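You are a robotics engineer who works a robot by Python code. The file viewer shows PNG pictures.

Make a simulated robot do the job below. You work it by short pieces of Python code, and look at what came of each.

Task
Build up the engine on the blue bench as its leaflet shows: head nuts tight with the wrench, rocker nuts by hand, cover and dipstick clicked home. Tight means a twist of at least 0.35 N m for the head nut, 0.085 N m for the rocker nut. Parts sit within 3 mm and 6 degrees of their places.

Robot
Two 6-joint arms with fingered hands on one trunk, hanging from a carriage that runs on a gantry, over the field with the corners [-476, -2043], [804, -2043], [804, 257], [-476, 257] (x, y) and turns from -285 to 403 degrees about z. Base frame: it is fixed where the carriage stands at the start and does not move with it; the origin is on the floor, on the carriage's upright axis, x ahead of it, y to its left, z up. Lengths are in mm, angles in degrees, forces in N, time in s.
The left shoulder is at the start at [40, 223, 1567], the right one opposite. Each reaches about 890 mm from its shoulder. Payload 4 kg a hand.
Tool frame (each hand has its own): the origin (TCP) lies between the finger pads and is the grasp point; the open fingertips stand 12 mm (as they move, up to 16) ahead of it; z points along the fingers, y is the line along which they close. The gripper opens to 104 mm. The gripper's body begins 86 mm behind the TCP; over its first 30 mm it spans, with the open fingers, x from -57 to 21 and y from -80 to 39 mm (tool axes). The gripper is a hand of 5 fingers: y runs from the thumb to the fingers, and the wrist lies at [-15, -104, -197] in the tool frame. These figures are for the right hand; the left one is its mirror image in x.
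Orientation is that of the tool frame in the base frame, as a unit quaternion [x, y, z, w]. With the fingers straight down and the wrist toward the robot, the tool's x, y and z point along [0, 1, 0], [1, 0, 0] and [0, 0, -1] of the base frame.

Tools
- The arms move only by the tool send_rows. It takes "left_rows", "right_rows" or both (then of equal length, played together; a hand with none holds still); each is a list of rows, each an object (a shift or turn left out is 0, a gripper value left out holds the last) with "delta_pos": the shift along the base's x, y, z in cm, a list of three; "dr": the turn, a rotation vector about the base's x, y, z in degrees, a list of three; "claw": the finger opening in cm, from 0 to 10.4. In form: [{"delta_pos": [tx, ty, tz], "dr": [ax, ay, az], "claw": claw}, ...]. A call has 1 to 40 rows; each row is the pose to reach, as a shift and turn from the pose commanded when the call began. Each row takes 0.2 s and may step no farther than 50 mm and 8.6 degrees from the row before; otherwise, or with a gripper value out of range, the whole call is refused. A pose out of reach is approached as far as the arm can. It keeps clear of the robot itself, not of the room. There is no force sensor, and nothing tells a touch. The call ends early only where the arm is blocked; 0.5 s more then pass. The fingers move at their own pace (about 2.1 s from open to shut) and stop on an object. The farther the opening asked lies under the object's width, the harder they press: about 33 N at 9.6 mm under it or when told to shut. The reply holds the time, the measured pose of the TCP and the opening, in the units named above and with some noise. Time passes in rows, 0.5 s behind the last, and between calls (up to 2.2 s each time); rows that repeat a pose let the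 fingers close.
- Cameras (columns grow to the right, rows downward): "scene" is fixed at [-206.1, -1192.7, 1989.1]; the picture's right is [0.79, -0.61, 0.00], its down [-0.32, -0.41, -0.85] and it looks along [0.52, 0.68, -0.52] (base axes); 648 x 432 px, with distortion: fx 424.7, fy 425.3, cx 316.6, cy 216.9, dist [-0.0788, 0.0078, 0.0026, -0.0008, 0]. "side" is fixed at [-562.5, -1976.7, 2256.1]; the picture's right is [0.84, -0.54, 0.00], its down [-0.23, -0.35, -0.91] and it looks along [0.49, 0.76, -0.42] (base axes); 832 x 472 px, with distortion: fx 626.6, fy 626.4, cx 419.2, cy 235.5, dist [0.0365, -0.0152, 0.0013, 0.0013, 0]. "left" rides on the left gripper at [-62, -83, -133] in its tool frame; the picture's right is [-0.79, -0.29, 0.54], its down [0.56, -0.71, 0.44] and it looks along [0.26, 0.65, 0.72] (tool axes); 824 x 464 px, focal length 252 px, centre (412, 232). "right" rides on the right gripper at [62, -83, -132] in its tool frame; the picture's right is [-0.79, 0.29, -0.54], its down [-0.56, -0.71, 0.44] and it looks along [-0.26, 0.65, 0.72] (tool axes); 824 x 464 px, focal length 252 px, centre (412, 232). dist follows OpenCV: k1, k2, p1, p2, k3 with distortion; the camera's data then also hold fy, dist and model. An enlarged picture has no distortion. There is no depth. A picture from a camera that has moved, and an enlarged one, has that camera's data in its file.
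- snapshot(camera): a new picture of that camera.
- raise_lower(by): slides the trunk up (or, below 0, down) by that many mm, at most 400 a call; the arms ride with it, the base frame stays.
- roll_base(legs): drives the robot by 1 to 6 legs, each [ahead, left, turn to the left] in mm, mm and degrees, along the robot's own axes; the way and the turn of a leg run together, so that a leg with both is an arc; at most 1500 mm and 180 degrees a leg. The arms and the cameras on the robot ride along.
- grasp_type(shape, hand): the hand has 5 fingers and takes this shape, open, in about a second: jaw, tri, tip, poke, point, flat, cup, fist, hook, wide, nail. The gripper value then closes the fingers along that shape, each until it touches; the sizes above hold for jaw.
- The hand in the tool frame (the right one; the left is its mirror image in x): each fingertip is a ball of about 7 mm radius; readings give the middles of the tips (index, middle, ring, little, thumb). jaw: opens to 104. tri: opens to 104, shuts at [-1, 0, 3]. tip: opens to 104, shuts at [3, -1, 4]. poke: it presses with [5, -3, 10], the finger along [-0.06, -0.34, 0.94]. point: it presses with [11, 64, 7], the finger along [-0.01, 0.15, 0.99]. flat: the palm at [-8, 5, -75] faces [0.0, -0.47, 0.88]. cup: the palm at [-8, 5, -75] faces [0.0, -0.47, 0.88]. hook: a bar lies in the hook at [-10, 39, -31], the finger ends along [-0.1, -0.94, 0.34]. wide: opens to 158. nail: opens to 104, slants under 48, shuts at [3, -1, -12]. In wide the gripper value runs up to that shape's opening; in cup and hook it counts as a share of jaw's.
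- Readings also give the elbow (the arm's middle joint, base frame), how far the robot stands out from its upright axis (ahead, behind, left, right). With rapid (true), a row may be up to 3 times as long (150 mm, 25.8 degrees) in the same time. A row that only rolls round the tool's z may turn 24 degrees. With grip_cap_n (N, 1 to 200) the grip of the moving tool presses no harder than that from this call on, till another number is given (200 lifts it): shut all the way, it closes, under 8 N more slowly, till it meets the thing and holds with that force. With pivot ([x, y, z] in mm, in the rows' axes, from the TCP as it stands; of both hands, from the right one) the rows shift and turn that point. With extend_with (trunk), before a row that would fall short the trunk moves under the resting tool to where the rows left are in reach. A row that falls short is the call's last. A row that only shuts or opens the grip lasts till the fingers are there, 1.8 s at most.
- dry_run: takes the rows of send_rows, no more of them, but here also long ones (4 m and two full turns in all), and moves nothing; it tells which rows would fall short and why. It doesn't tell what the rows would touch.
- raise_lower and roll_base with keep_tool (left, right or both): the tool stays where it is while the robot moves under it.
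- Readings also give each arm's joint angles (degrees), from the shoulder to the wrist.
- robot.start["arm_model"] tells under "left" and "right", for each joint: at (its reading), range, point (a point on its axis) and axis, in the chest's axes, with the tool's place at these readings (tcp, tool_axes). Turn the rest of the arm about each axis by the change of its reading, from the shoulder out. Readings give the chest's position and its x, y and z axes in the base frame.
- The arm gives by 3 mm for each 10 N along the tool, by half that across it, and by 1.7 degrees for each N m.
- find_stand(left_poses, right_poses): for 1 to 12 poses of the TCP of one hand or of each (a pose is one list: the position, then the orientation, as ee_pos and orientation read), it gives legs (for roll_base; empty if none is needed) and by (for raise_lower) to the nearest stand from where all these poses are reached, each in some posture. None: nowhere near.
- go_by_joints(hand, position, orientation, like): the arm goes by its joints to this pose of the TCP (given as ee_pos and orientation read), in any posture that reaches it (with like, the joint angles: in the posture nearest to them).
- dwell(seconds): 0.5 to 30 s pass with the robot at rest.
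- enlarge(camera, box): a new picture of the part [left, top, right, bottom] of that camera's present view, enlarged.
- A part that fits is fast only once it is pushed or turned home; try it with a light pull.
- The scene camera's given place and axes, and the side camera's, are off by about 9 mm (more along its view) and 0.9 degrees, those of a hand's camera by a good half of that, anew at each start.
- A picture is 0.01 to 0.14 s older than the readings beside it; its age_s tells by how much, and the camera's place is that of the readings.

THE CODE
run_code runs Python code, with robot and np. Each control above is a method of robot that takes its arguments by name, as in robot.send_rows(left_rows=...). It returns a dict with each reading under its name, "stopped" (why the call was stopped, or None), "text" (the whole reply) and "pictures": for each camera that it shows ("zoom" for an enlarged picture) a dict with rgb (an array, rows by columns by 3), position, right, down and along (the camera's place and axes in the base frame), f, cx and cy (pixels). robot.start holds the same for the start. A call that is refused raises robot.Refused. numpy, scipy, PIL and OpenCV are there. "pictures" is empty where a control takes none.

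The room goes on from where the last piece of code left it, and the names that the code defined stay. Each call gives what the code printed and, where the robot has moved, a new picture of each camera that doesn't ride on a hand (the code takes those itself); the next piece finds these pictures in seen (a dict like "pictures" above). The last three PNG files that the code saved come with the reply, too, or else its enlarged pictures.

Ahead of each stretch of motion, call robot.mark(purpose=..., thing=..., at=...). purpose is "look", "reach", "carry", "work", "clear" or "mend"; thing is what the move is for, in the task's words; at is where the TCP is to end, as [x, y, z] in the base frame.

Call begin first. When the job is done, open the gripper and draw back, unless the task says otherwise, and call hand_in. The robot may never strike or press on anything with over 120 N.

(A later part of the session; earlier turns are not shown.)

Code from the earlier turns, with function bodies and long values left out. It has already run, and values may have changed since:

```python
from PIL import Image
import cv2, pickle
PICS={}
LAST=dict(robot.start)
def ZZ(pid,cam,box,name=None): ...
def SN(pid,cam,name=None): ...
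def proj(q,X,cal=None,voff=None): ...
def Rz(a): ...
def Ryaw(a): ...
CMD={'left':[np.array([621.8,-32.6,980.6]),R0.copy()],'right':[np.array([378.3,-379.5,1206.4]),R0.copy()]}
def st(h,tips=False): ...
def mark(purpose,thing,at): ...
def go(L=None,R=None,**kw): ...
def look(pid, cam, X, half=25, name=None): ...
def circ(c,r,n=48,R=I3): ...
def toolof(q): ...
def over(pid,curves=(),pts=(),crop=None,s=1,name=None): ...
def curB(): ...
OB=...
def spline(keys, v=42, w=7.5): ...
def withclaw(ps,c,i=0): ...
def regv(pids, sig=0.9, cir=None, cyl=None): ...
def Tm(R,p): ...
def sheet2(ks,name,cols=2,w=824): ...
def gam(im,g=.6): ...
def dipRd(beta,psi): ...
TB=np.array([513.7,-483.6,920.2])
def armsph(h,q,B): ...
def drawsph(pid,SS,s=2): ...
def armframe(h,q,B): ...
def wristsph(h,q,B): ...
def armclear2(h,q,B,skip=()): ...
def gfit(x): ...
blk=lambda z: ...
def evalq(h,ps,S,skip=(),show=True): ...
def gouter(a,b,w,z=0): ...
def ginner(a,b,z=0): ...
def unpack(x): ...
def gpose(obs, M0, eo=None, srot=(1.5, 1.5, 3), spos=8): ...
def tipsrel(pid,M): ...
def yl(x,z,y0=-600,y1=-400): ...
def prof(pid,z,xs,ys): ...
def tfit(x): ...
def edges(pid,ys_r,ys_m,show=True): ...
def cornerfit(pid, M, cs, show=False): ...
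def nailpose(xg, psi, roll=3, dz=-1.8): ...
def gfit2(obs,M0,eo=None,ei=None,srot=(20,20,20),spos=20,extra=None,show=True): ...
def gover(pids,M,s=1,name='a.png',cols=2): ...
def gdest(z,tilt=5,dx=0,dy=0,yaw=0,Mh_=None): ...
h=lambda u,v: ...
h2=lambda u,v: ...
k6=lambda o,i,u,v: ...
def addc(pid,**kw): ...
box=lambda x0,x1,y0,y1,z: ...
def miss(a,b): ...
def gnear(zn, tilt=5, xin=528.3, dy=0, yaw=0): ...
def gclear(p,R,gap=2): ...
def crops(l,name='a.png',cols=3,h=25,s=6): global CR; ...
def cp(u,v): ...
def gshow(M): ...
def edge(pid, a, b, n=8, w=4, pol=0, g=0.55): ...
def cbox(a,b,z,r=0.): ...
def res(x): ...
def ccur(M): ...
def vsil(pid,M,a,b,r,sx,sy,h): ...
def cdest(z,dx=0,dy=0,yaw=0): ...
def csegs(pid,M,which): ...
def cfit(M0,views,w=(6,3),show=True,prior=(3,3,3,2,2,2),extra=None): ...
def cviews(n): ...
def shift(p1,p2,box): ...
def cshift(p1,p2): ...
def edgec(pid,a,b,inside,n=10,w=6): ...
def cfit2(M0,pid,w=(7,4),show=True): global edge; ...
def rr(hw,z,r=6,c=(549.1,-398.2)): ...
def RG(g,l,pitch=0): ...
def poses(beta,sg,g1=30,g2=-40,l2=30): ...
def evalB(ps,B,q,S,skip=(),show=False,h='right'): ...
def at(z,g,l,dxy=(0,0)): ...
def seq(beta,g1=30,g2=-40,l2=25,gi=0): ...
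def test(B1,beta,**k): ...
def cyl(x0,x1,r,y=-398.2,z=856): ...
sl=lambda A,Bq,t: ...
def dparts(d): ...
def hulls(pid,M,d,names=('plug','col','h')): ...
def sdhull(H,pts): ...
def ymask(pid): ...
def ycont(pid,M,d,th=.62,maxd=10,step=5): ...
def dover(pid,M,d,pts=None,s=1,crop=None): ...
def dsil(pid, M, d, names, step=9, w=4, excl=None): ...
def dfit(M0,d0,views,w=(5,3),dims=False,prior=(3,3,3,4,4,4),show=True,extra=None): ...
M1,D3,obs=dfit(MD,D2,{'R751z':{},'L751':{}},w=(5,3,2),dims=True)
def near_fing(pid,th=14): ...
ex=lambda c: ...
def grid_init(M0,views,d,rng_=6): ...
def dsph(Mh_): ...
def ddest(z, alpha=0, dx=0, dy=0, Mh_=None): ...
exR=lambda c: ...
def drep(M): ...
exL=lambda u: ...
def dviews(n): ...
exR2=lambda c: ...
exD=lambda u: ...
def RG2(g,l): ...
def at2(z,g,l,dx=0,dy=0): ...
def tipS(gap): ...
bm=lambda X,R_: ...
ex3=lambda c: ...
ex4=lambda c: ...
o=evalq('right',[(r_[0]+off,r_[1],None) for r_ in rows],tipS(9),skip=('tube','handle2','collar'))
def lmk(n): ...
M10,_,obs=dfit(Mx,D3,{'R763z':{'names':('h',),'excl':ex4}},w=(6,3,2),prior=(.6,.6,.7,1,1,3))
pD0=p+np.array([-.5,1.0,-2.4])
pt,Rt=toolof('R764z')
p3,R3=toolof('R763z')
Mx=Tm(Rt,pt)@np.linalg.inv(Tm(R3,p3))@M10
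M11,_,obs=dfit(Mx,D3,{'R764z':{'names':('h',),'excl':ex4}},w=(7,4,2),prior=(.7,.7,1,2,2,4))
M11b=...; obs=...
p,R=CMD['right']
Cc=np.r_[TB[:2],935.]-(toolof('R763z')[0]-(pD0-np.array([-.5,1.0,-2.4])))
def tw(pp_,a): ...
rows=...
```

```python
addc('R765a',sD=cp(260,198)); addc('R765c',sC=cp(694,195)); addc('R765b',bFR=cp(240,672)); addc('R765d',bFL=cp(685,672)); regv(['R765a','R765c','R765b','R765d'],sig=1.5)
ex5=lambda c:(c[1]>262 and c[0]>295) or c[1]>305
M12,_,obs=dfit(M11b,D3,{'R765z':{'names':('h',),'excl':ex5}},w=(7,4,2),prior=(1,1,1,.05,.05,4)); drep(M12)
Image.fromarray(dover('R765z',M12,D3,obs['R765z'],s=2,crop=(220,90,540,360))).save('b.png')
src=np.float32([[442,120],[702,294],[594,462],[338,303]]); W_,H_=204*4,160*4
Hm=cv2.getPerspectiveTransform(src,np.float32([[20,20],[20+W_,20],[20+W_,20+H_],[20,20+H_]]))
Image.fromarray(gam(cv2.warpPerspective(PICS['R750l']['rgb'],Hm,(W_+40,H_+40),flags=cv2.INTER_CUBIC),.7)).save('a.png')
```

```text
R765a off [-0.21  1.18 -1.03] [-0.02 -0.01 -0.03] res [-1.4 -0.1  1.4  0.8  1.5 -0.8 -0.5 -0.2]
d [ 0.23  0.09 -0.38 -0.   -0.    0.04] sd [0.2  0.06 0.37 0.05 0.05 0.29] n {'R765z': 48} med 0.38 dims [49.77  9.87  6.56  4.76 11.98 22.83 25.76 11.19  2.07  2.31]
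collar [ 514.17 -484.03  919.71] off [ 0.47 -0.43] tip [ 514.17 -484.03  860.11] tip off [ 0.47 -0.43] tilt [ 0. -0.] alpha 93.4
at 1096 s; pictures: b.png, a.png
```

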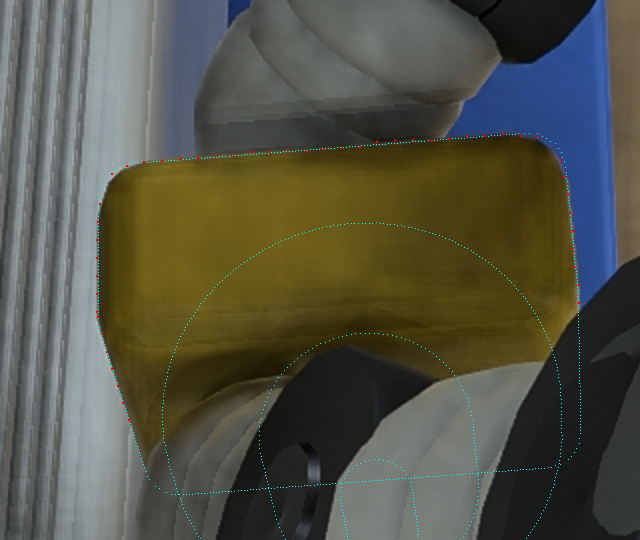

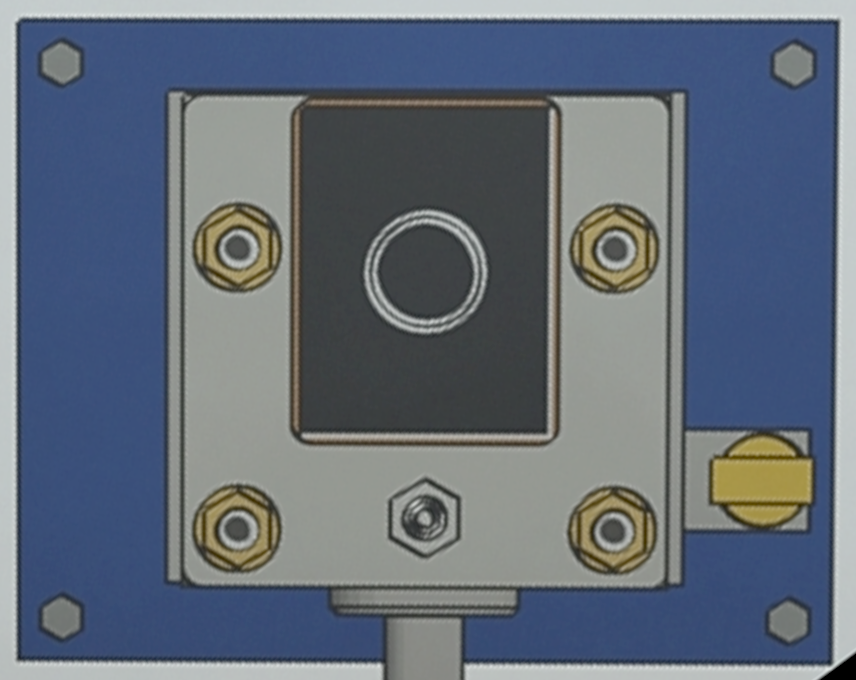

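```python
p,R=CMD['right']; OB['handle2']=('b',(513.7,-483.6,936.4),(12.9,5.6,11.4),93.4)
pe=np.array([455,-575,1040.]); Re=sl(R,Ryaw(-5),.4)
ps=[(p+[0,-.5,1.5],R,26),(p+[0,-3,7],R,None),(p+[-1,-9,17],R,None)]+withclaw(spline([(p+[-1,-9,17],R),(p+[-12,-40,55],sl(R,Re,.3)),(pe,Re)],v=26,w=6),80,1)
o=evalq('right',ps[2:4],tipS(26),skip=('tube',)); o=evalq('right',ps[4:],tipS(80),skip=('tube',)); assert o[:,0].min()>8 and o[:,2].min()>8
mark('clear','dipstick',pe)
r=go(R=ps); st('right',True)
SN('R766','right','a.png'); look('S766','scene',[550,-420,940],half=130); look('D766','side',[550,-420,940],half=130); look('L766','left',[550,-400,960],half=110); look('R766z','right',[530,-440,950],half=90)
sheet2(['S766','D766','L766','R766z'],'b.png')
```

```text
[ 509. -495.  957.] -15 m 22 step 4 4.8 handle2 (148.0, 'cover') [-28.  31.   0. 105.  42. -32.  38.]
[ 506. -508.  974.] -15 m 21 step 5 19.1 handle2 (165.0, 'cover') [-31.  35.   0. 108.  39. -31.  43.]
min margin 21.5 max step 5 min clear 4.8 arm 148
[ 500. -522.  990.] -14 m 20 step 14 47.6 handle2 (183.0, 'cover') [-34.  39.   0. 111.  36. -30.  48.]
[ 493. -536. 1005.] -14 m 18 step 7 63.4 handle2 (202.0, 'cover') [-38.  44.   0. 113.  31. -28.  55.]
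[ 482. -549. 1018.] -13 m 15 step 10 79.9 handle2 (224.0, 'cover') [-44.  50.   0. 115.  23. -25.  65.]
[ 469. -562. 1030.] -12 m 10 step 18 96.6 handle2 (250.0, 'engine') [-51.  58.   0. 115.   8. -20.  83.]
[ 455. -575. 1040.] -12 m -99 step 64 112.5 handle2 (265.0, 'cover') [-63.  74.   0. 107. -44. -13. 147.]
min margin -99.0 max step 64 min clear 47.6 arm 183
Traceback (most recent call last):
  File "code828", line 4, in <module>
    o=evalq('right',ps[2:4],tipS(26),skip=('tube',)); o=evalq('right',ps[4:],tipS(80),skip=('tube',)); assert o[:,0].min()>8 and o[:,2].min()>8
                                                                                                              ^^^^^^^^^^^^^^^^^^^^^^^^^^^^^^^^^
AssertionError
at 1096 s; pictures: none, as the robot has not moved
```

```python
B=curB(); q0=np.array(LAST['right_joint angles']); cand=[]
for pe in ([500,-580,1040],[520,-580,1040],[540,-590,1040],[490,-560,1060]):
    for f in (0,.4,.8):
        pe=np.array(pe,float); Re=sl(R,Ryaw(-5),f)
        ps=[(p+[0,-.5,1.5],R,26),(p+[0,-3,7],R,None),(p+[0,-9,17],R,None)]+withclaw(spline([(p+[0,-9,17],R),(p*.55+pe*.45+[0,0,5],sl(R,Re,.3)),(pe,Re)],v=24,w=6),80,1)
        r_,q=evalB(ps[4:],B,q0,tipS(80),skip=('tube',)); cand.append((r_[0]-.3*r_[1],r_,pe,f,ps))
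cand.sort(key=lambda c:-c[0]); print([c[1:4] for c in cand[:4]])
_,r_,pe,f,ps=cand[0]; assert r_[0]>10 and r_[2]>8
mark('clear','dipstick',pe)
r=go(R=ps); st('right',True)
SN('R766','right','a.png'); look('S766','scene',[550,-420,940],half=130); look('D766','side',[550,-420,940],half=130); look('L766','left',[550,-400,960],half=110); look('R766z','right',[530,-440,950],half=90)
sheet2(['S766','D766','L766','R766z'],'b.png')
```

```text
[((np.float64(15.2), 11, np.float64(47.4), np.float64(166.0)), array([ 540., -590., 1040.]), 0.8), ((np.float64(15.1), 11, np.float64(49.2), np.float64(170.0)), array([ 520., -580., 1040.]), 0.8), ((np.float64(13.1), 12, np.float64(52.4), np.float64(176.0)), array([ 500., -580., 1040.]), 0.8), ((np.float64(11.8), 14, np.float64(48.1), np.float64(179.0)), array([ 490., -560., 1060.]), 0.8)]
right t 1099.2 pos [ 544.2 -587.7 1040.7] yaw -7.6 err [4.2 2.3 0.7] [-0.   -0.16 -0.17] gap 82.7 q [-30, 48, 0, 115, 20, -46, 48]
right t 1099.2 pos [ 544.2 -587.7 1040.7] yaw -7.6 err [4.2 2.3 0.7] [-0.   -0.16 -0.17] gap 82.7 q [-30, 48, 0, 115, 20, -46, 48]
   tips [[9.5, 45.7, 4.5], [-9.8, -4.1, -46.8], [-25.9, -6.5, -54.9], [-42.3, -10.8, -61.9], [0.2, -47.5, 3.1]]
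at 1099 s; pictures: scene, side, a.png, b.png
```

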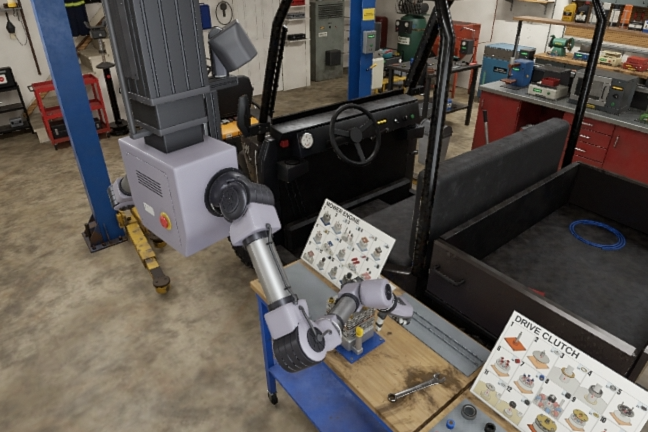

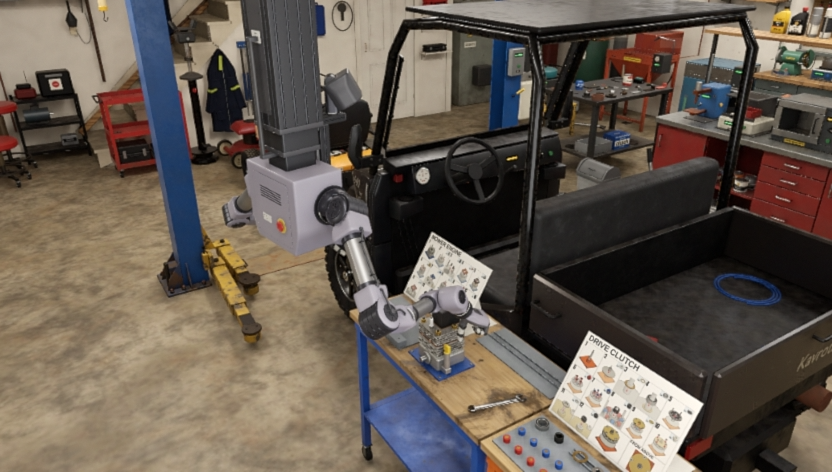

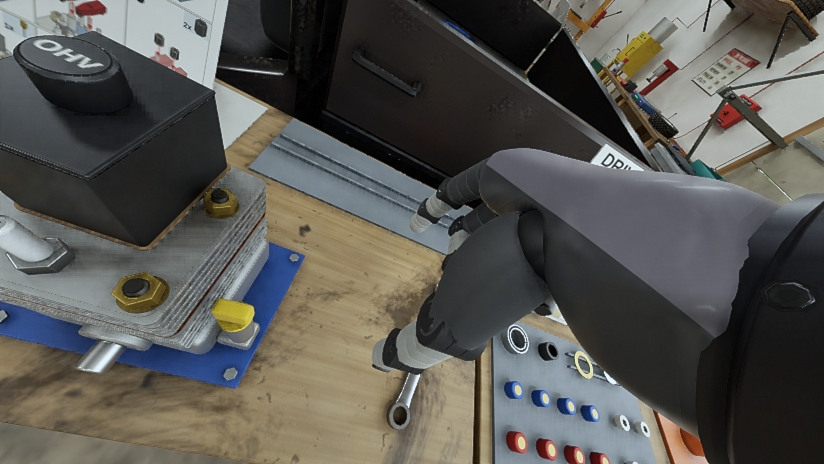

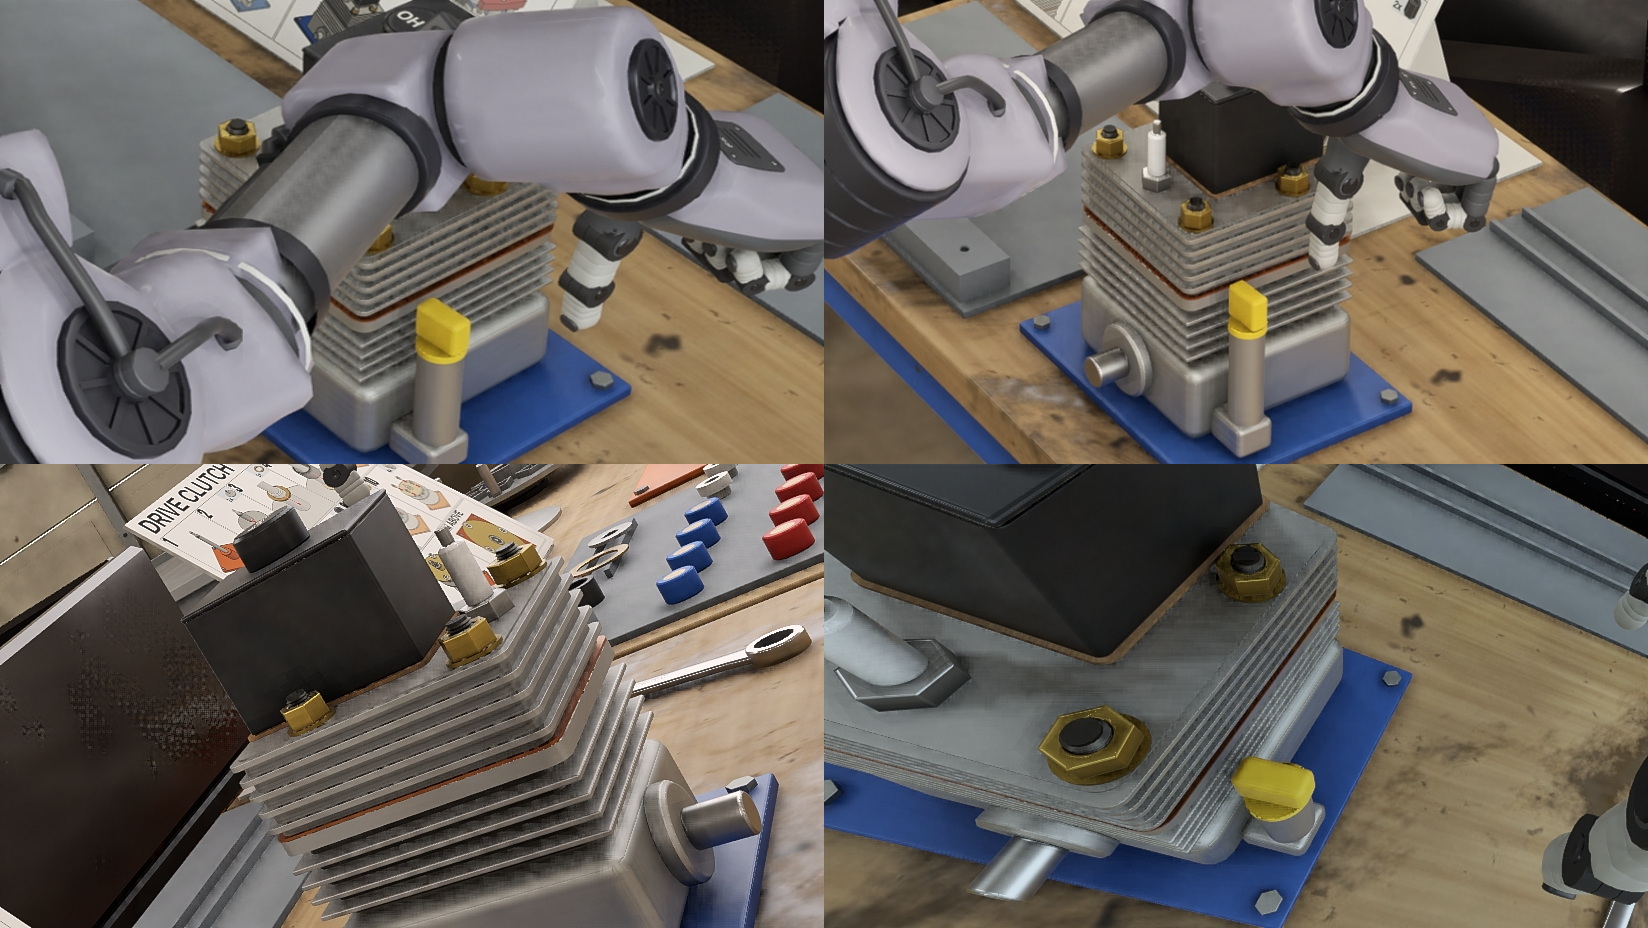

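```python
look('D767','side',TB+[0,0,12],half=20); look('S767','scene',TB+[0,0,12],half=20); ZZ('R767','right',[165,275,305,354])
Mn=Tm(Rz(3.4),np.r_[TB[:2],920.1])
M13,_,obs=dfit(Mn,D3,{'D767':{'names':('h','col')},'S767':{'names':('h','col')}},w=(3,2),prior=(1,1,1,.3,.3,4)); drep(M13)
c=proj('S767',TB+[0,0,12]); c2=proj('D767',TB+[0,0,12])
Image.fromarray(np.hstack([dover('S767',M13,D3,s=5,crop=(int(c[0]-50),int(c[1]-55),int(c[0]+50),int(c[1]+55))),dover('D767',M13,D3,s=5,crop=(int(c2[0]-50),int(c2[1]-55),int(c2[0]+50),int(c2[1]+55)))])).save('a.png')
s0=robot.start['pictures']['side']['rgb']; s1=SN('D768','side')['rgb']; c0=robot.start['pictures']['scene']['rgb']; c1=SN('S768','scene')['rgb']
Image.fromarray(np.vstack([cv2.resize(x[220:472,330:770],None,fx=2.6,fy=2.6,interpolation=cv2.INTER_CUBIC) for x in (s0,s1)])).save('b.png')
Image.fromarray(np.vstack([cv2.resize(x[185:432,230:648],None,fx=2.6,fy=2.6,interpolation=cv2.INTER_CUBIC) for x in (c0,c1)])).save('c.png')
```

```text
d [ 0.34 -0.54  0.13  0.    0.02 -0.48] sd [0.57 0.73 0.72 0.3  0.29 1.43] n {'D767': 15, 'S767': 12} med 0.16 dims [49.77  9.87  6.56  4.76 11.98 22.83 25.76 11.19  2.07  2.31]
collar [ 514.04 -484.14  920.23] off [ 0.34 -0.54] tip [ 514.02 -484.14  860.63] tip off [ 0.32 -0.54] tilt [ 0.02 -0.  ] alpha 92.9
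at 1099 s; pictures: a.png, b.png, c.png
```

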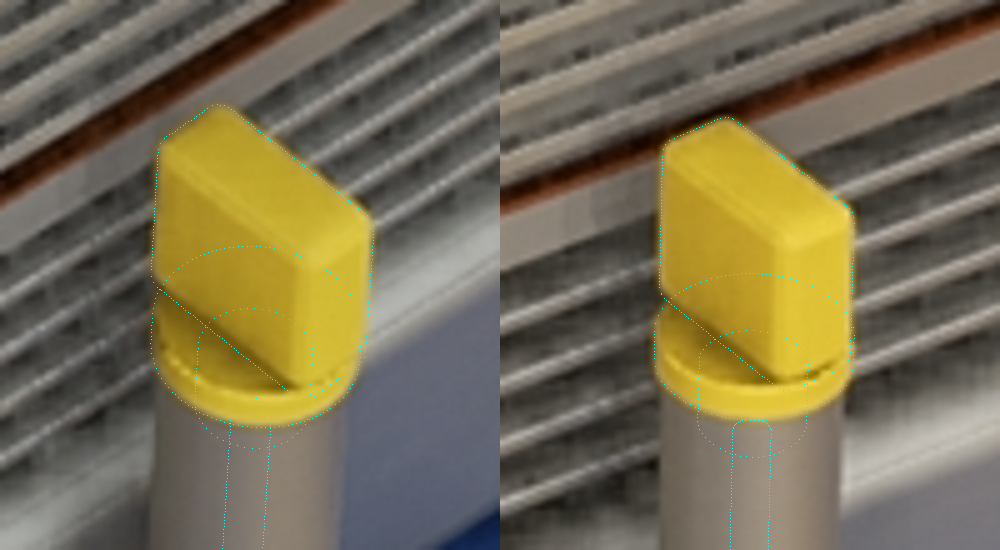

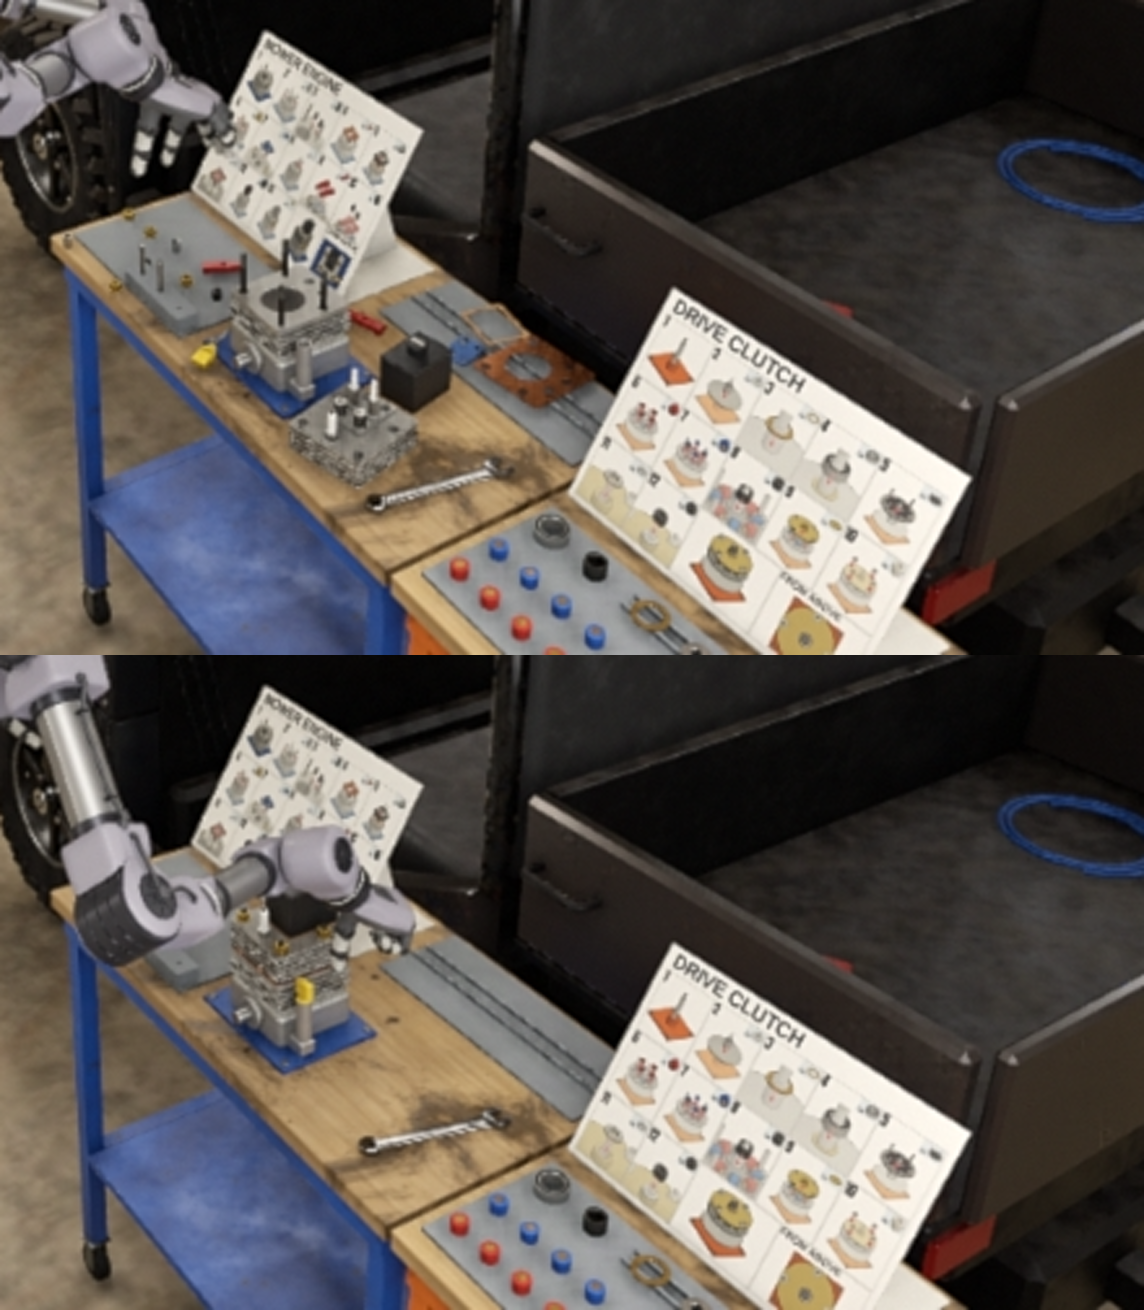

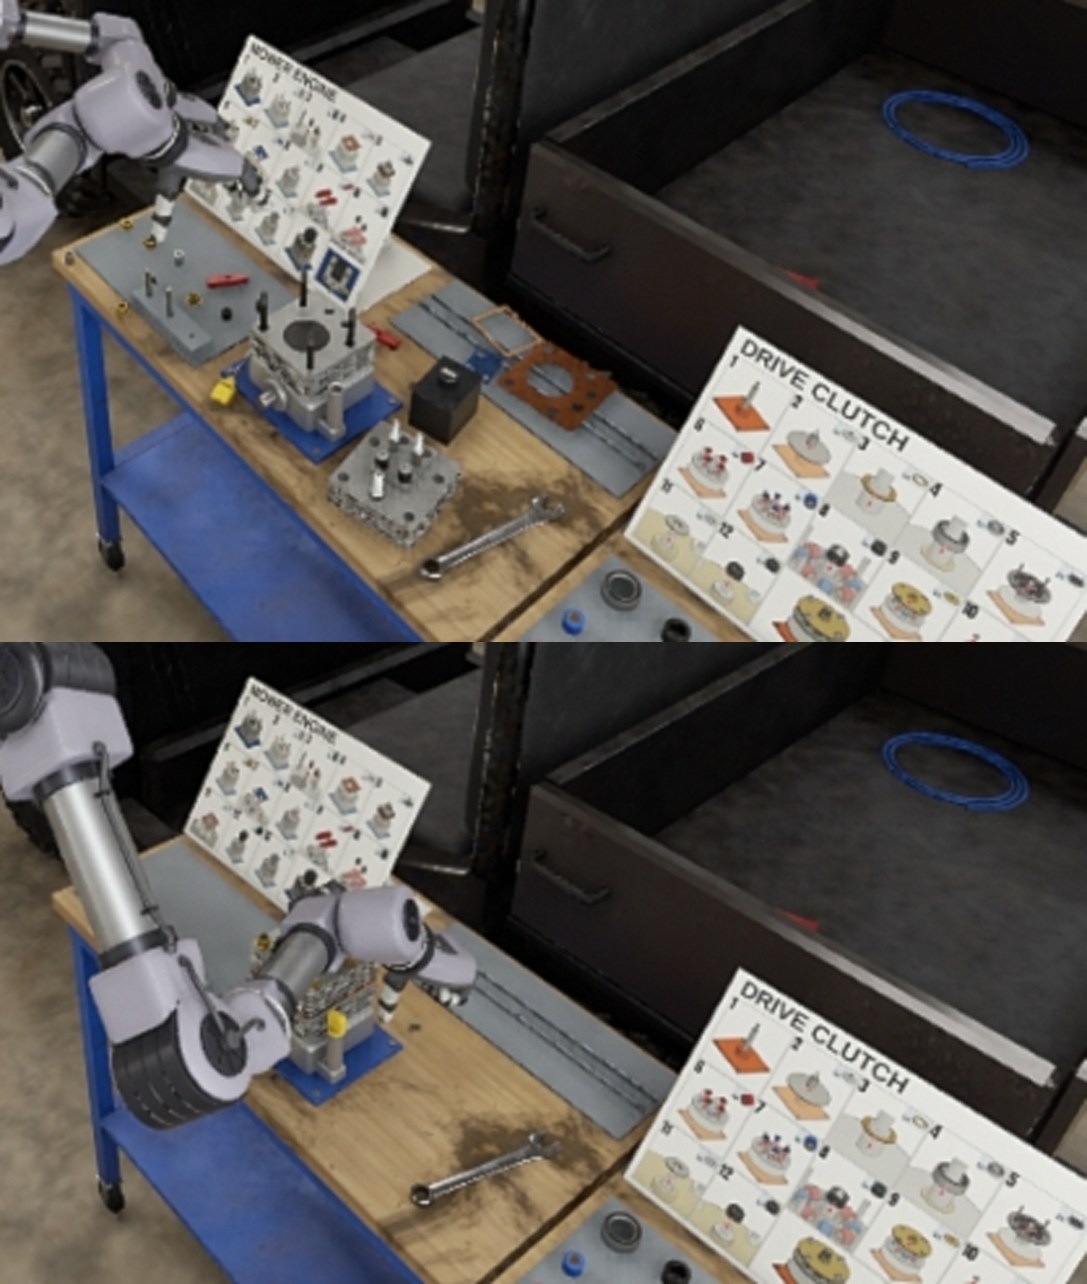

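Request:
hand_in()

```text
Handed in.
```

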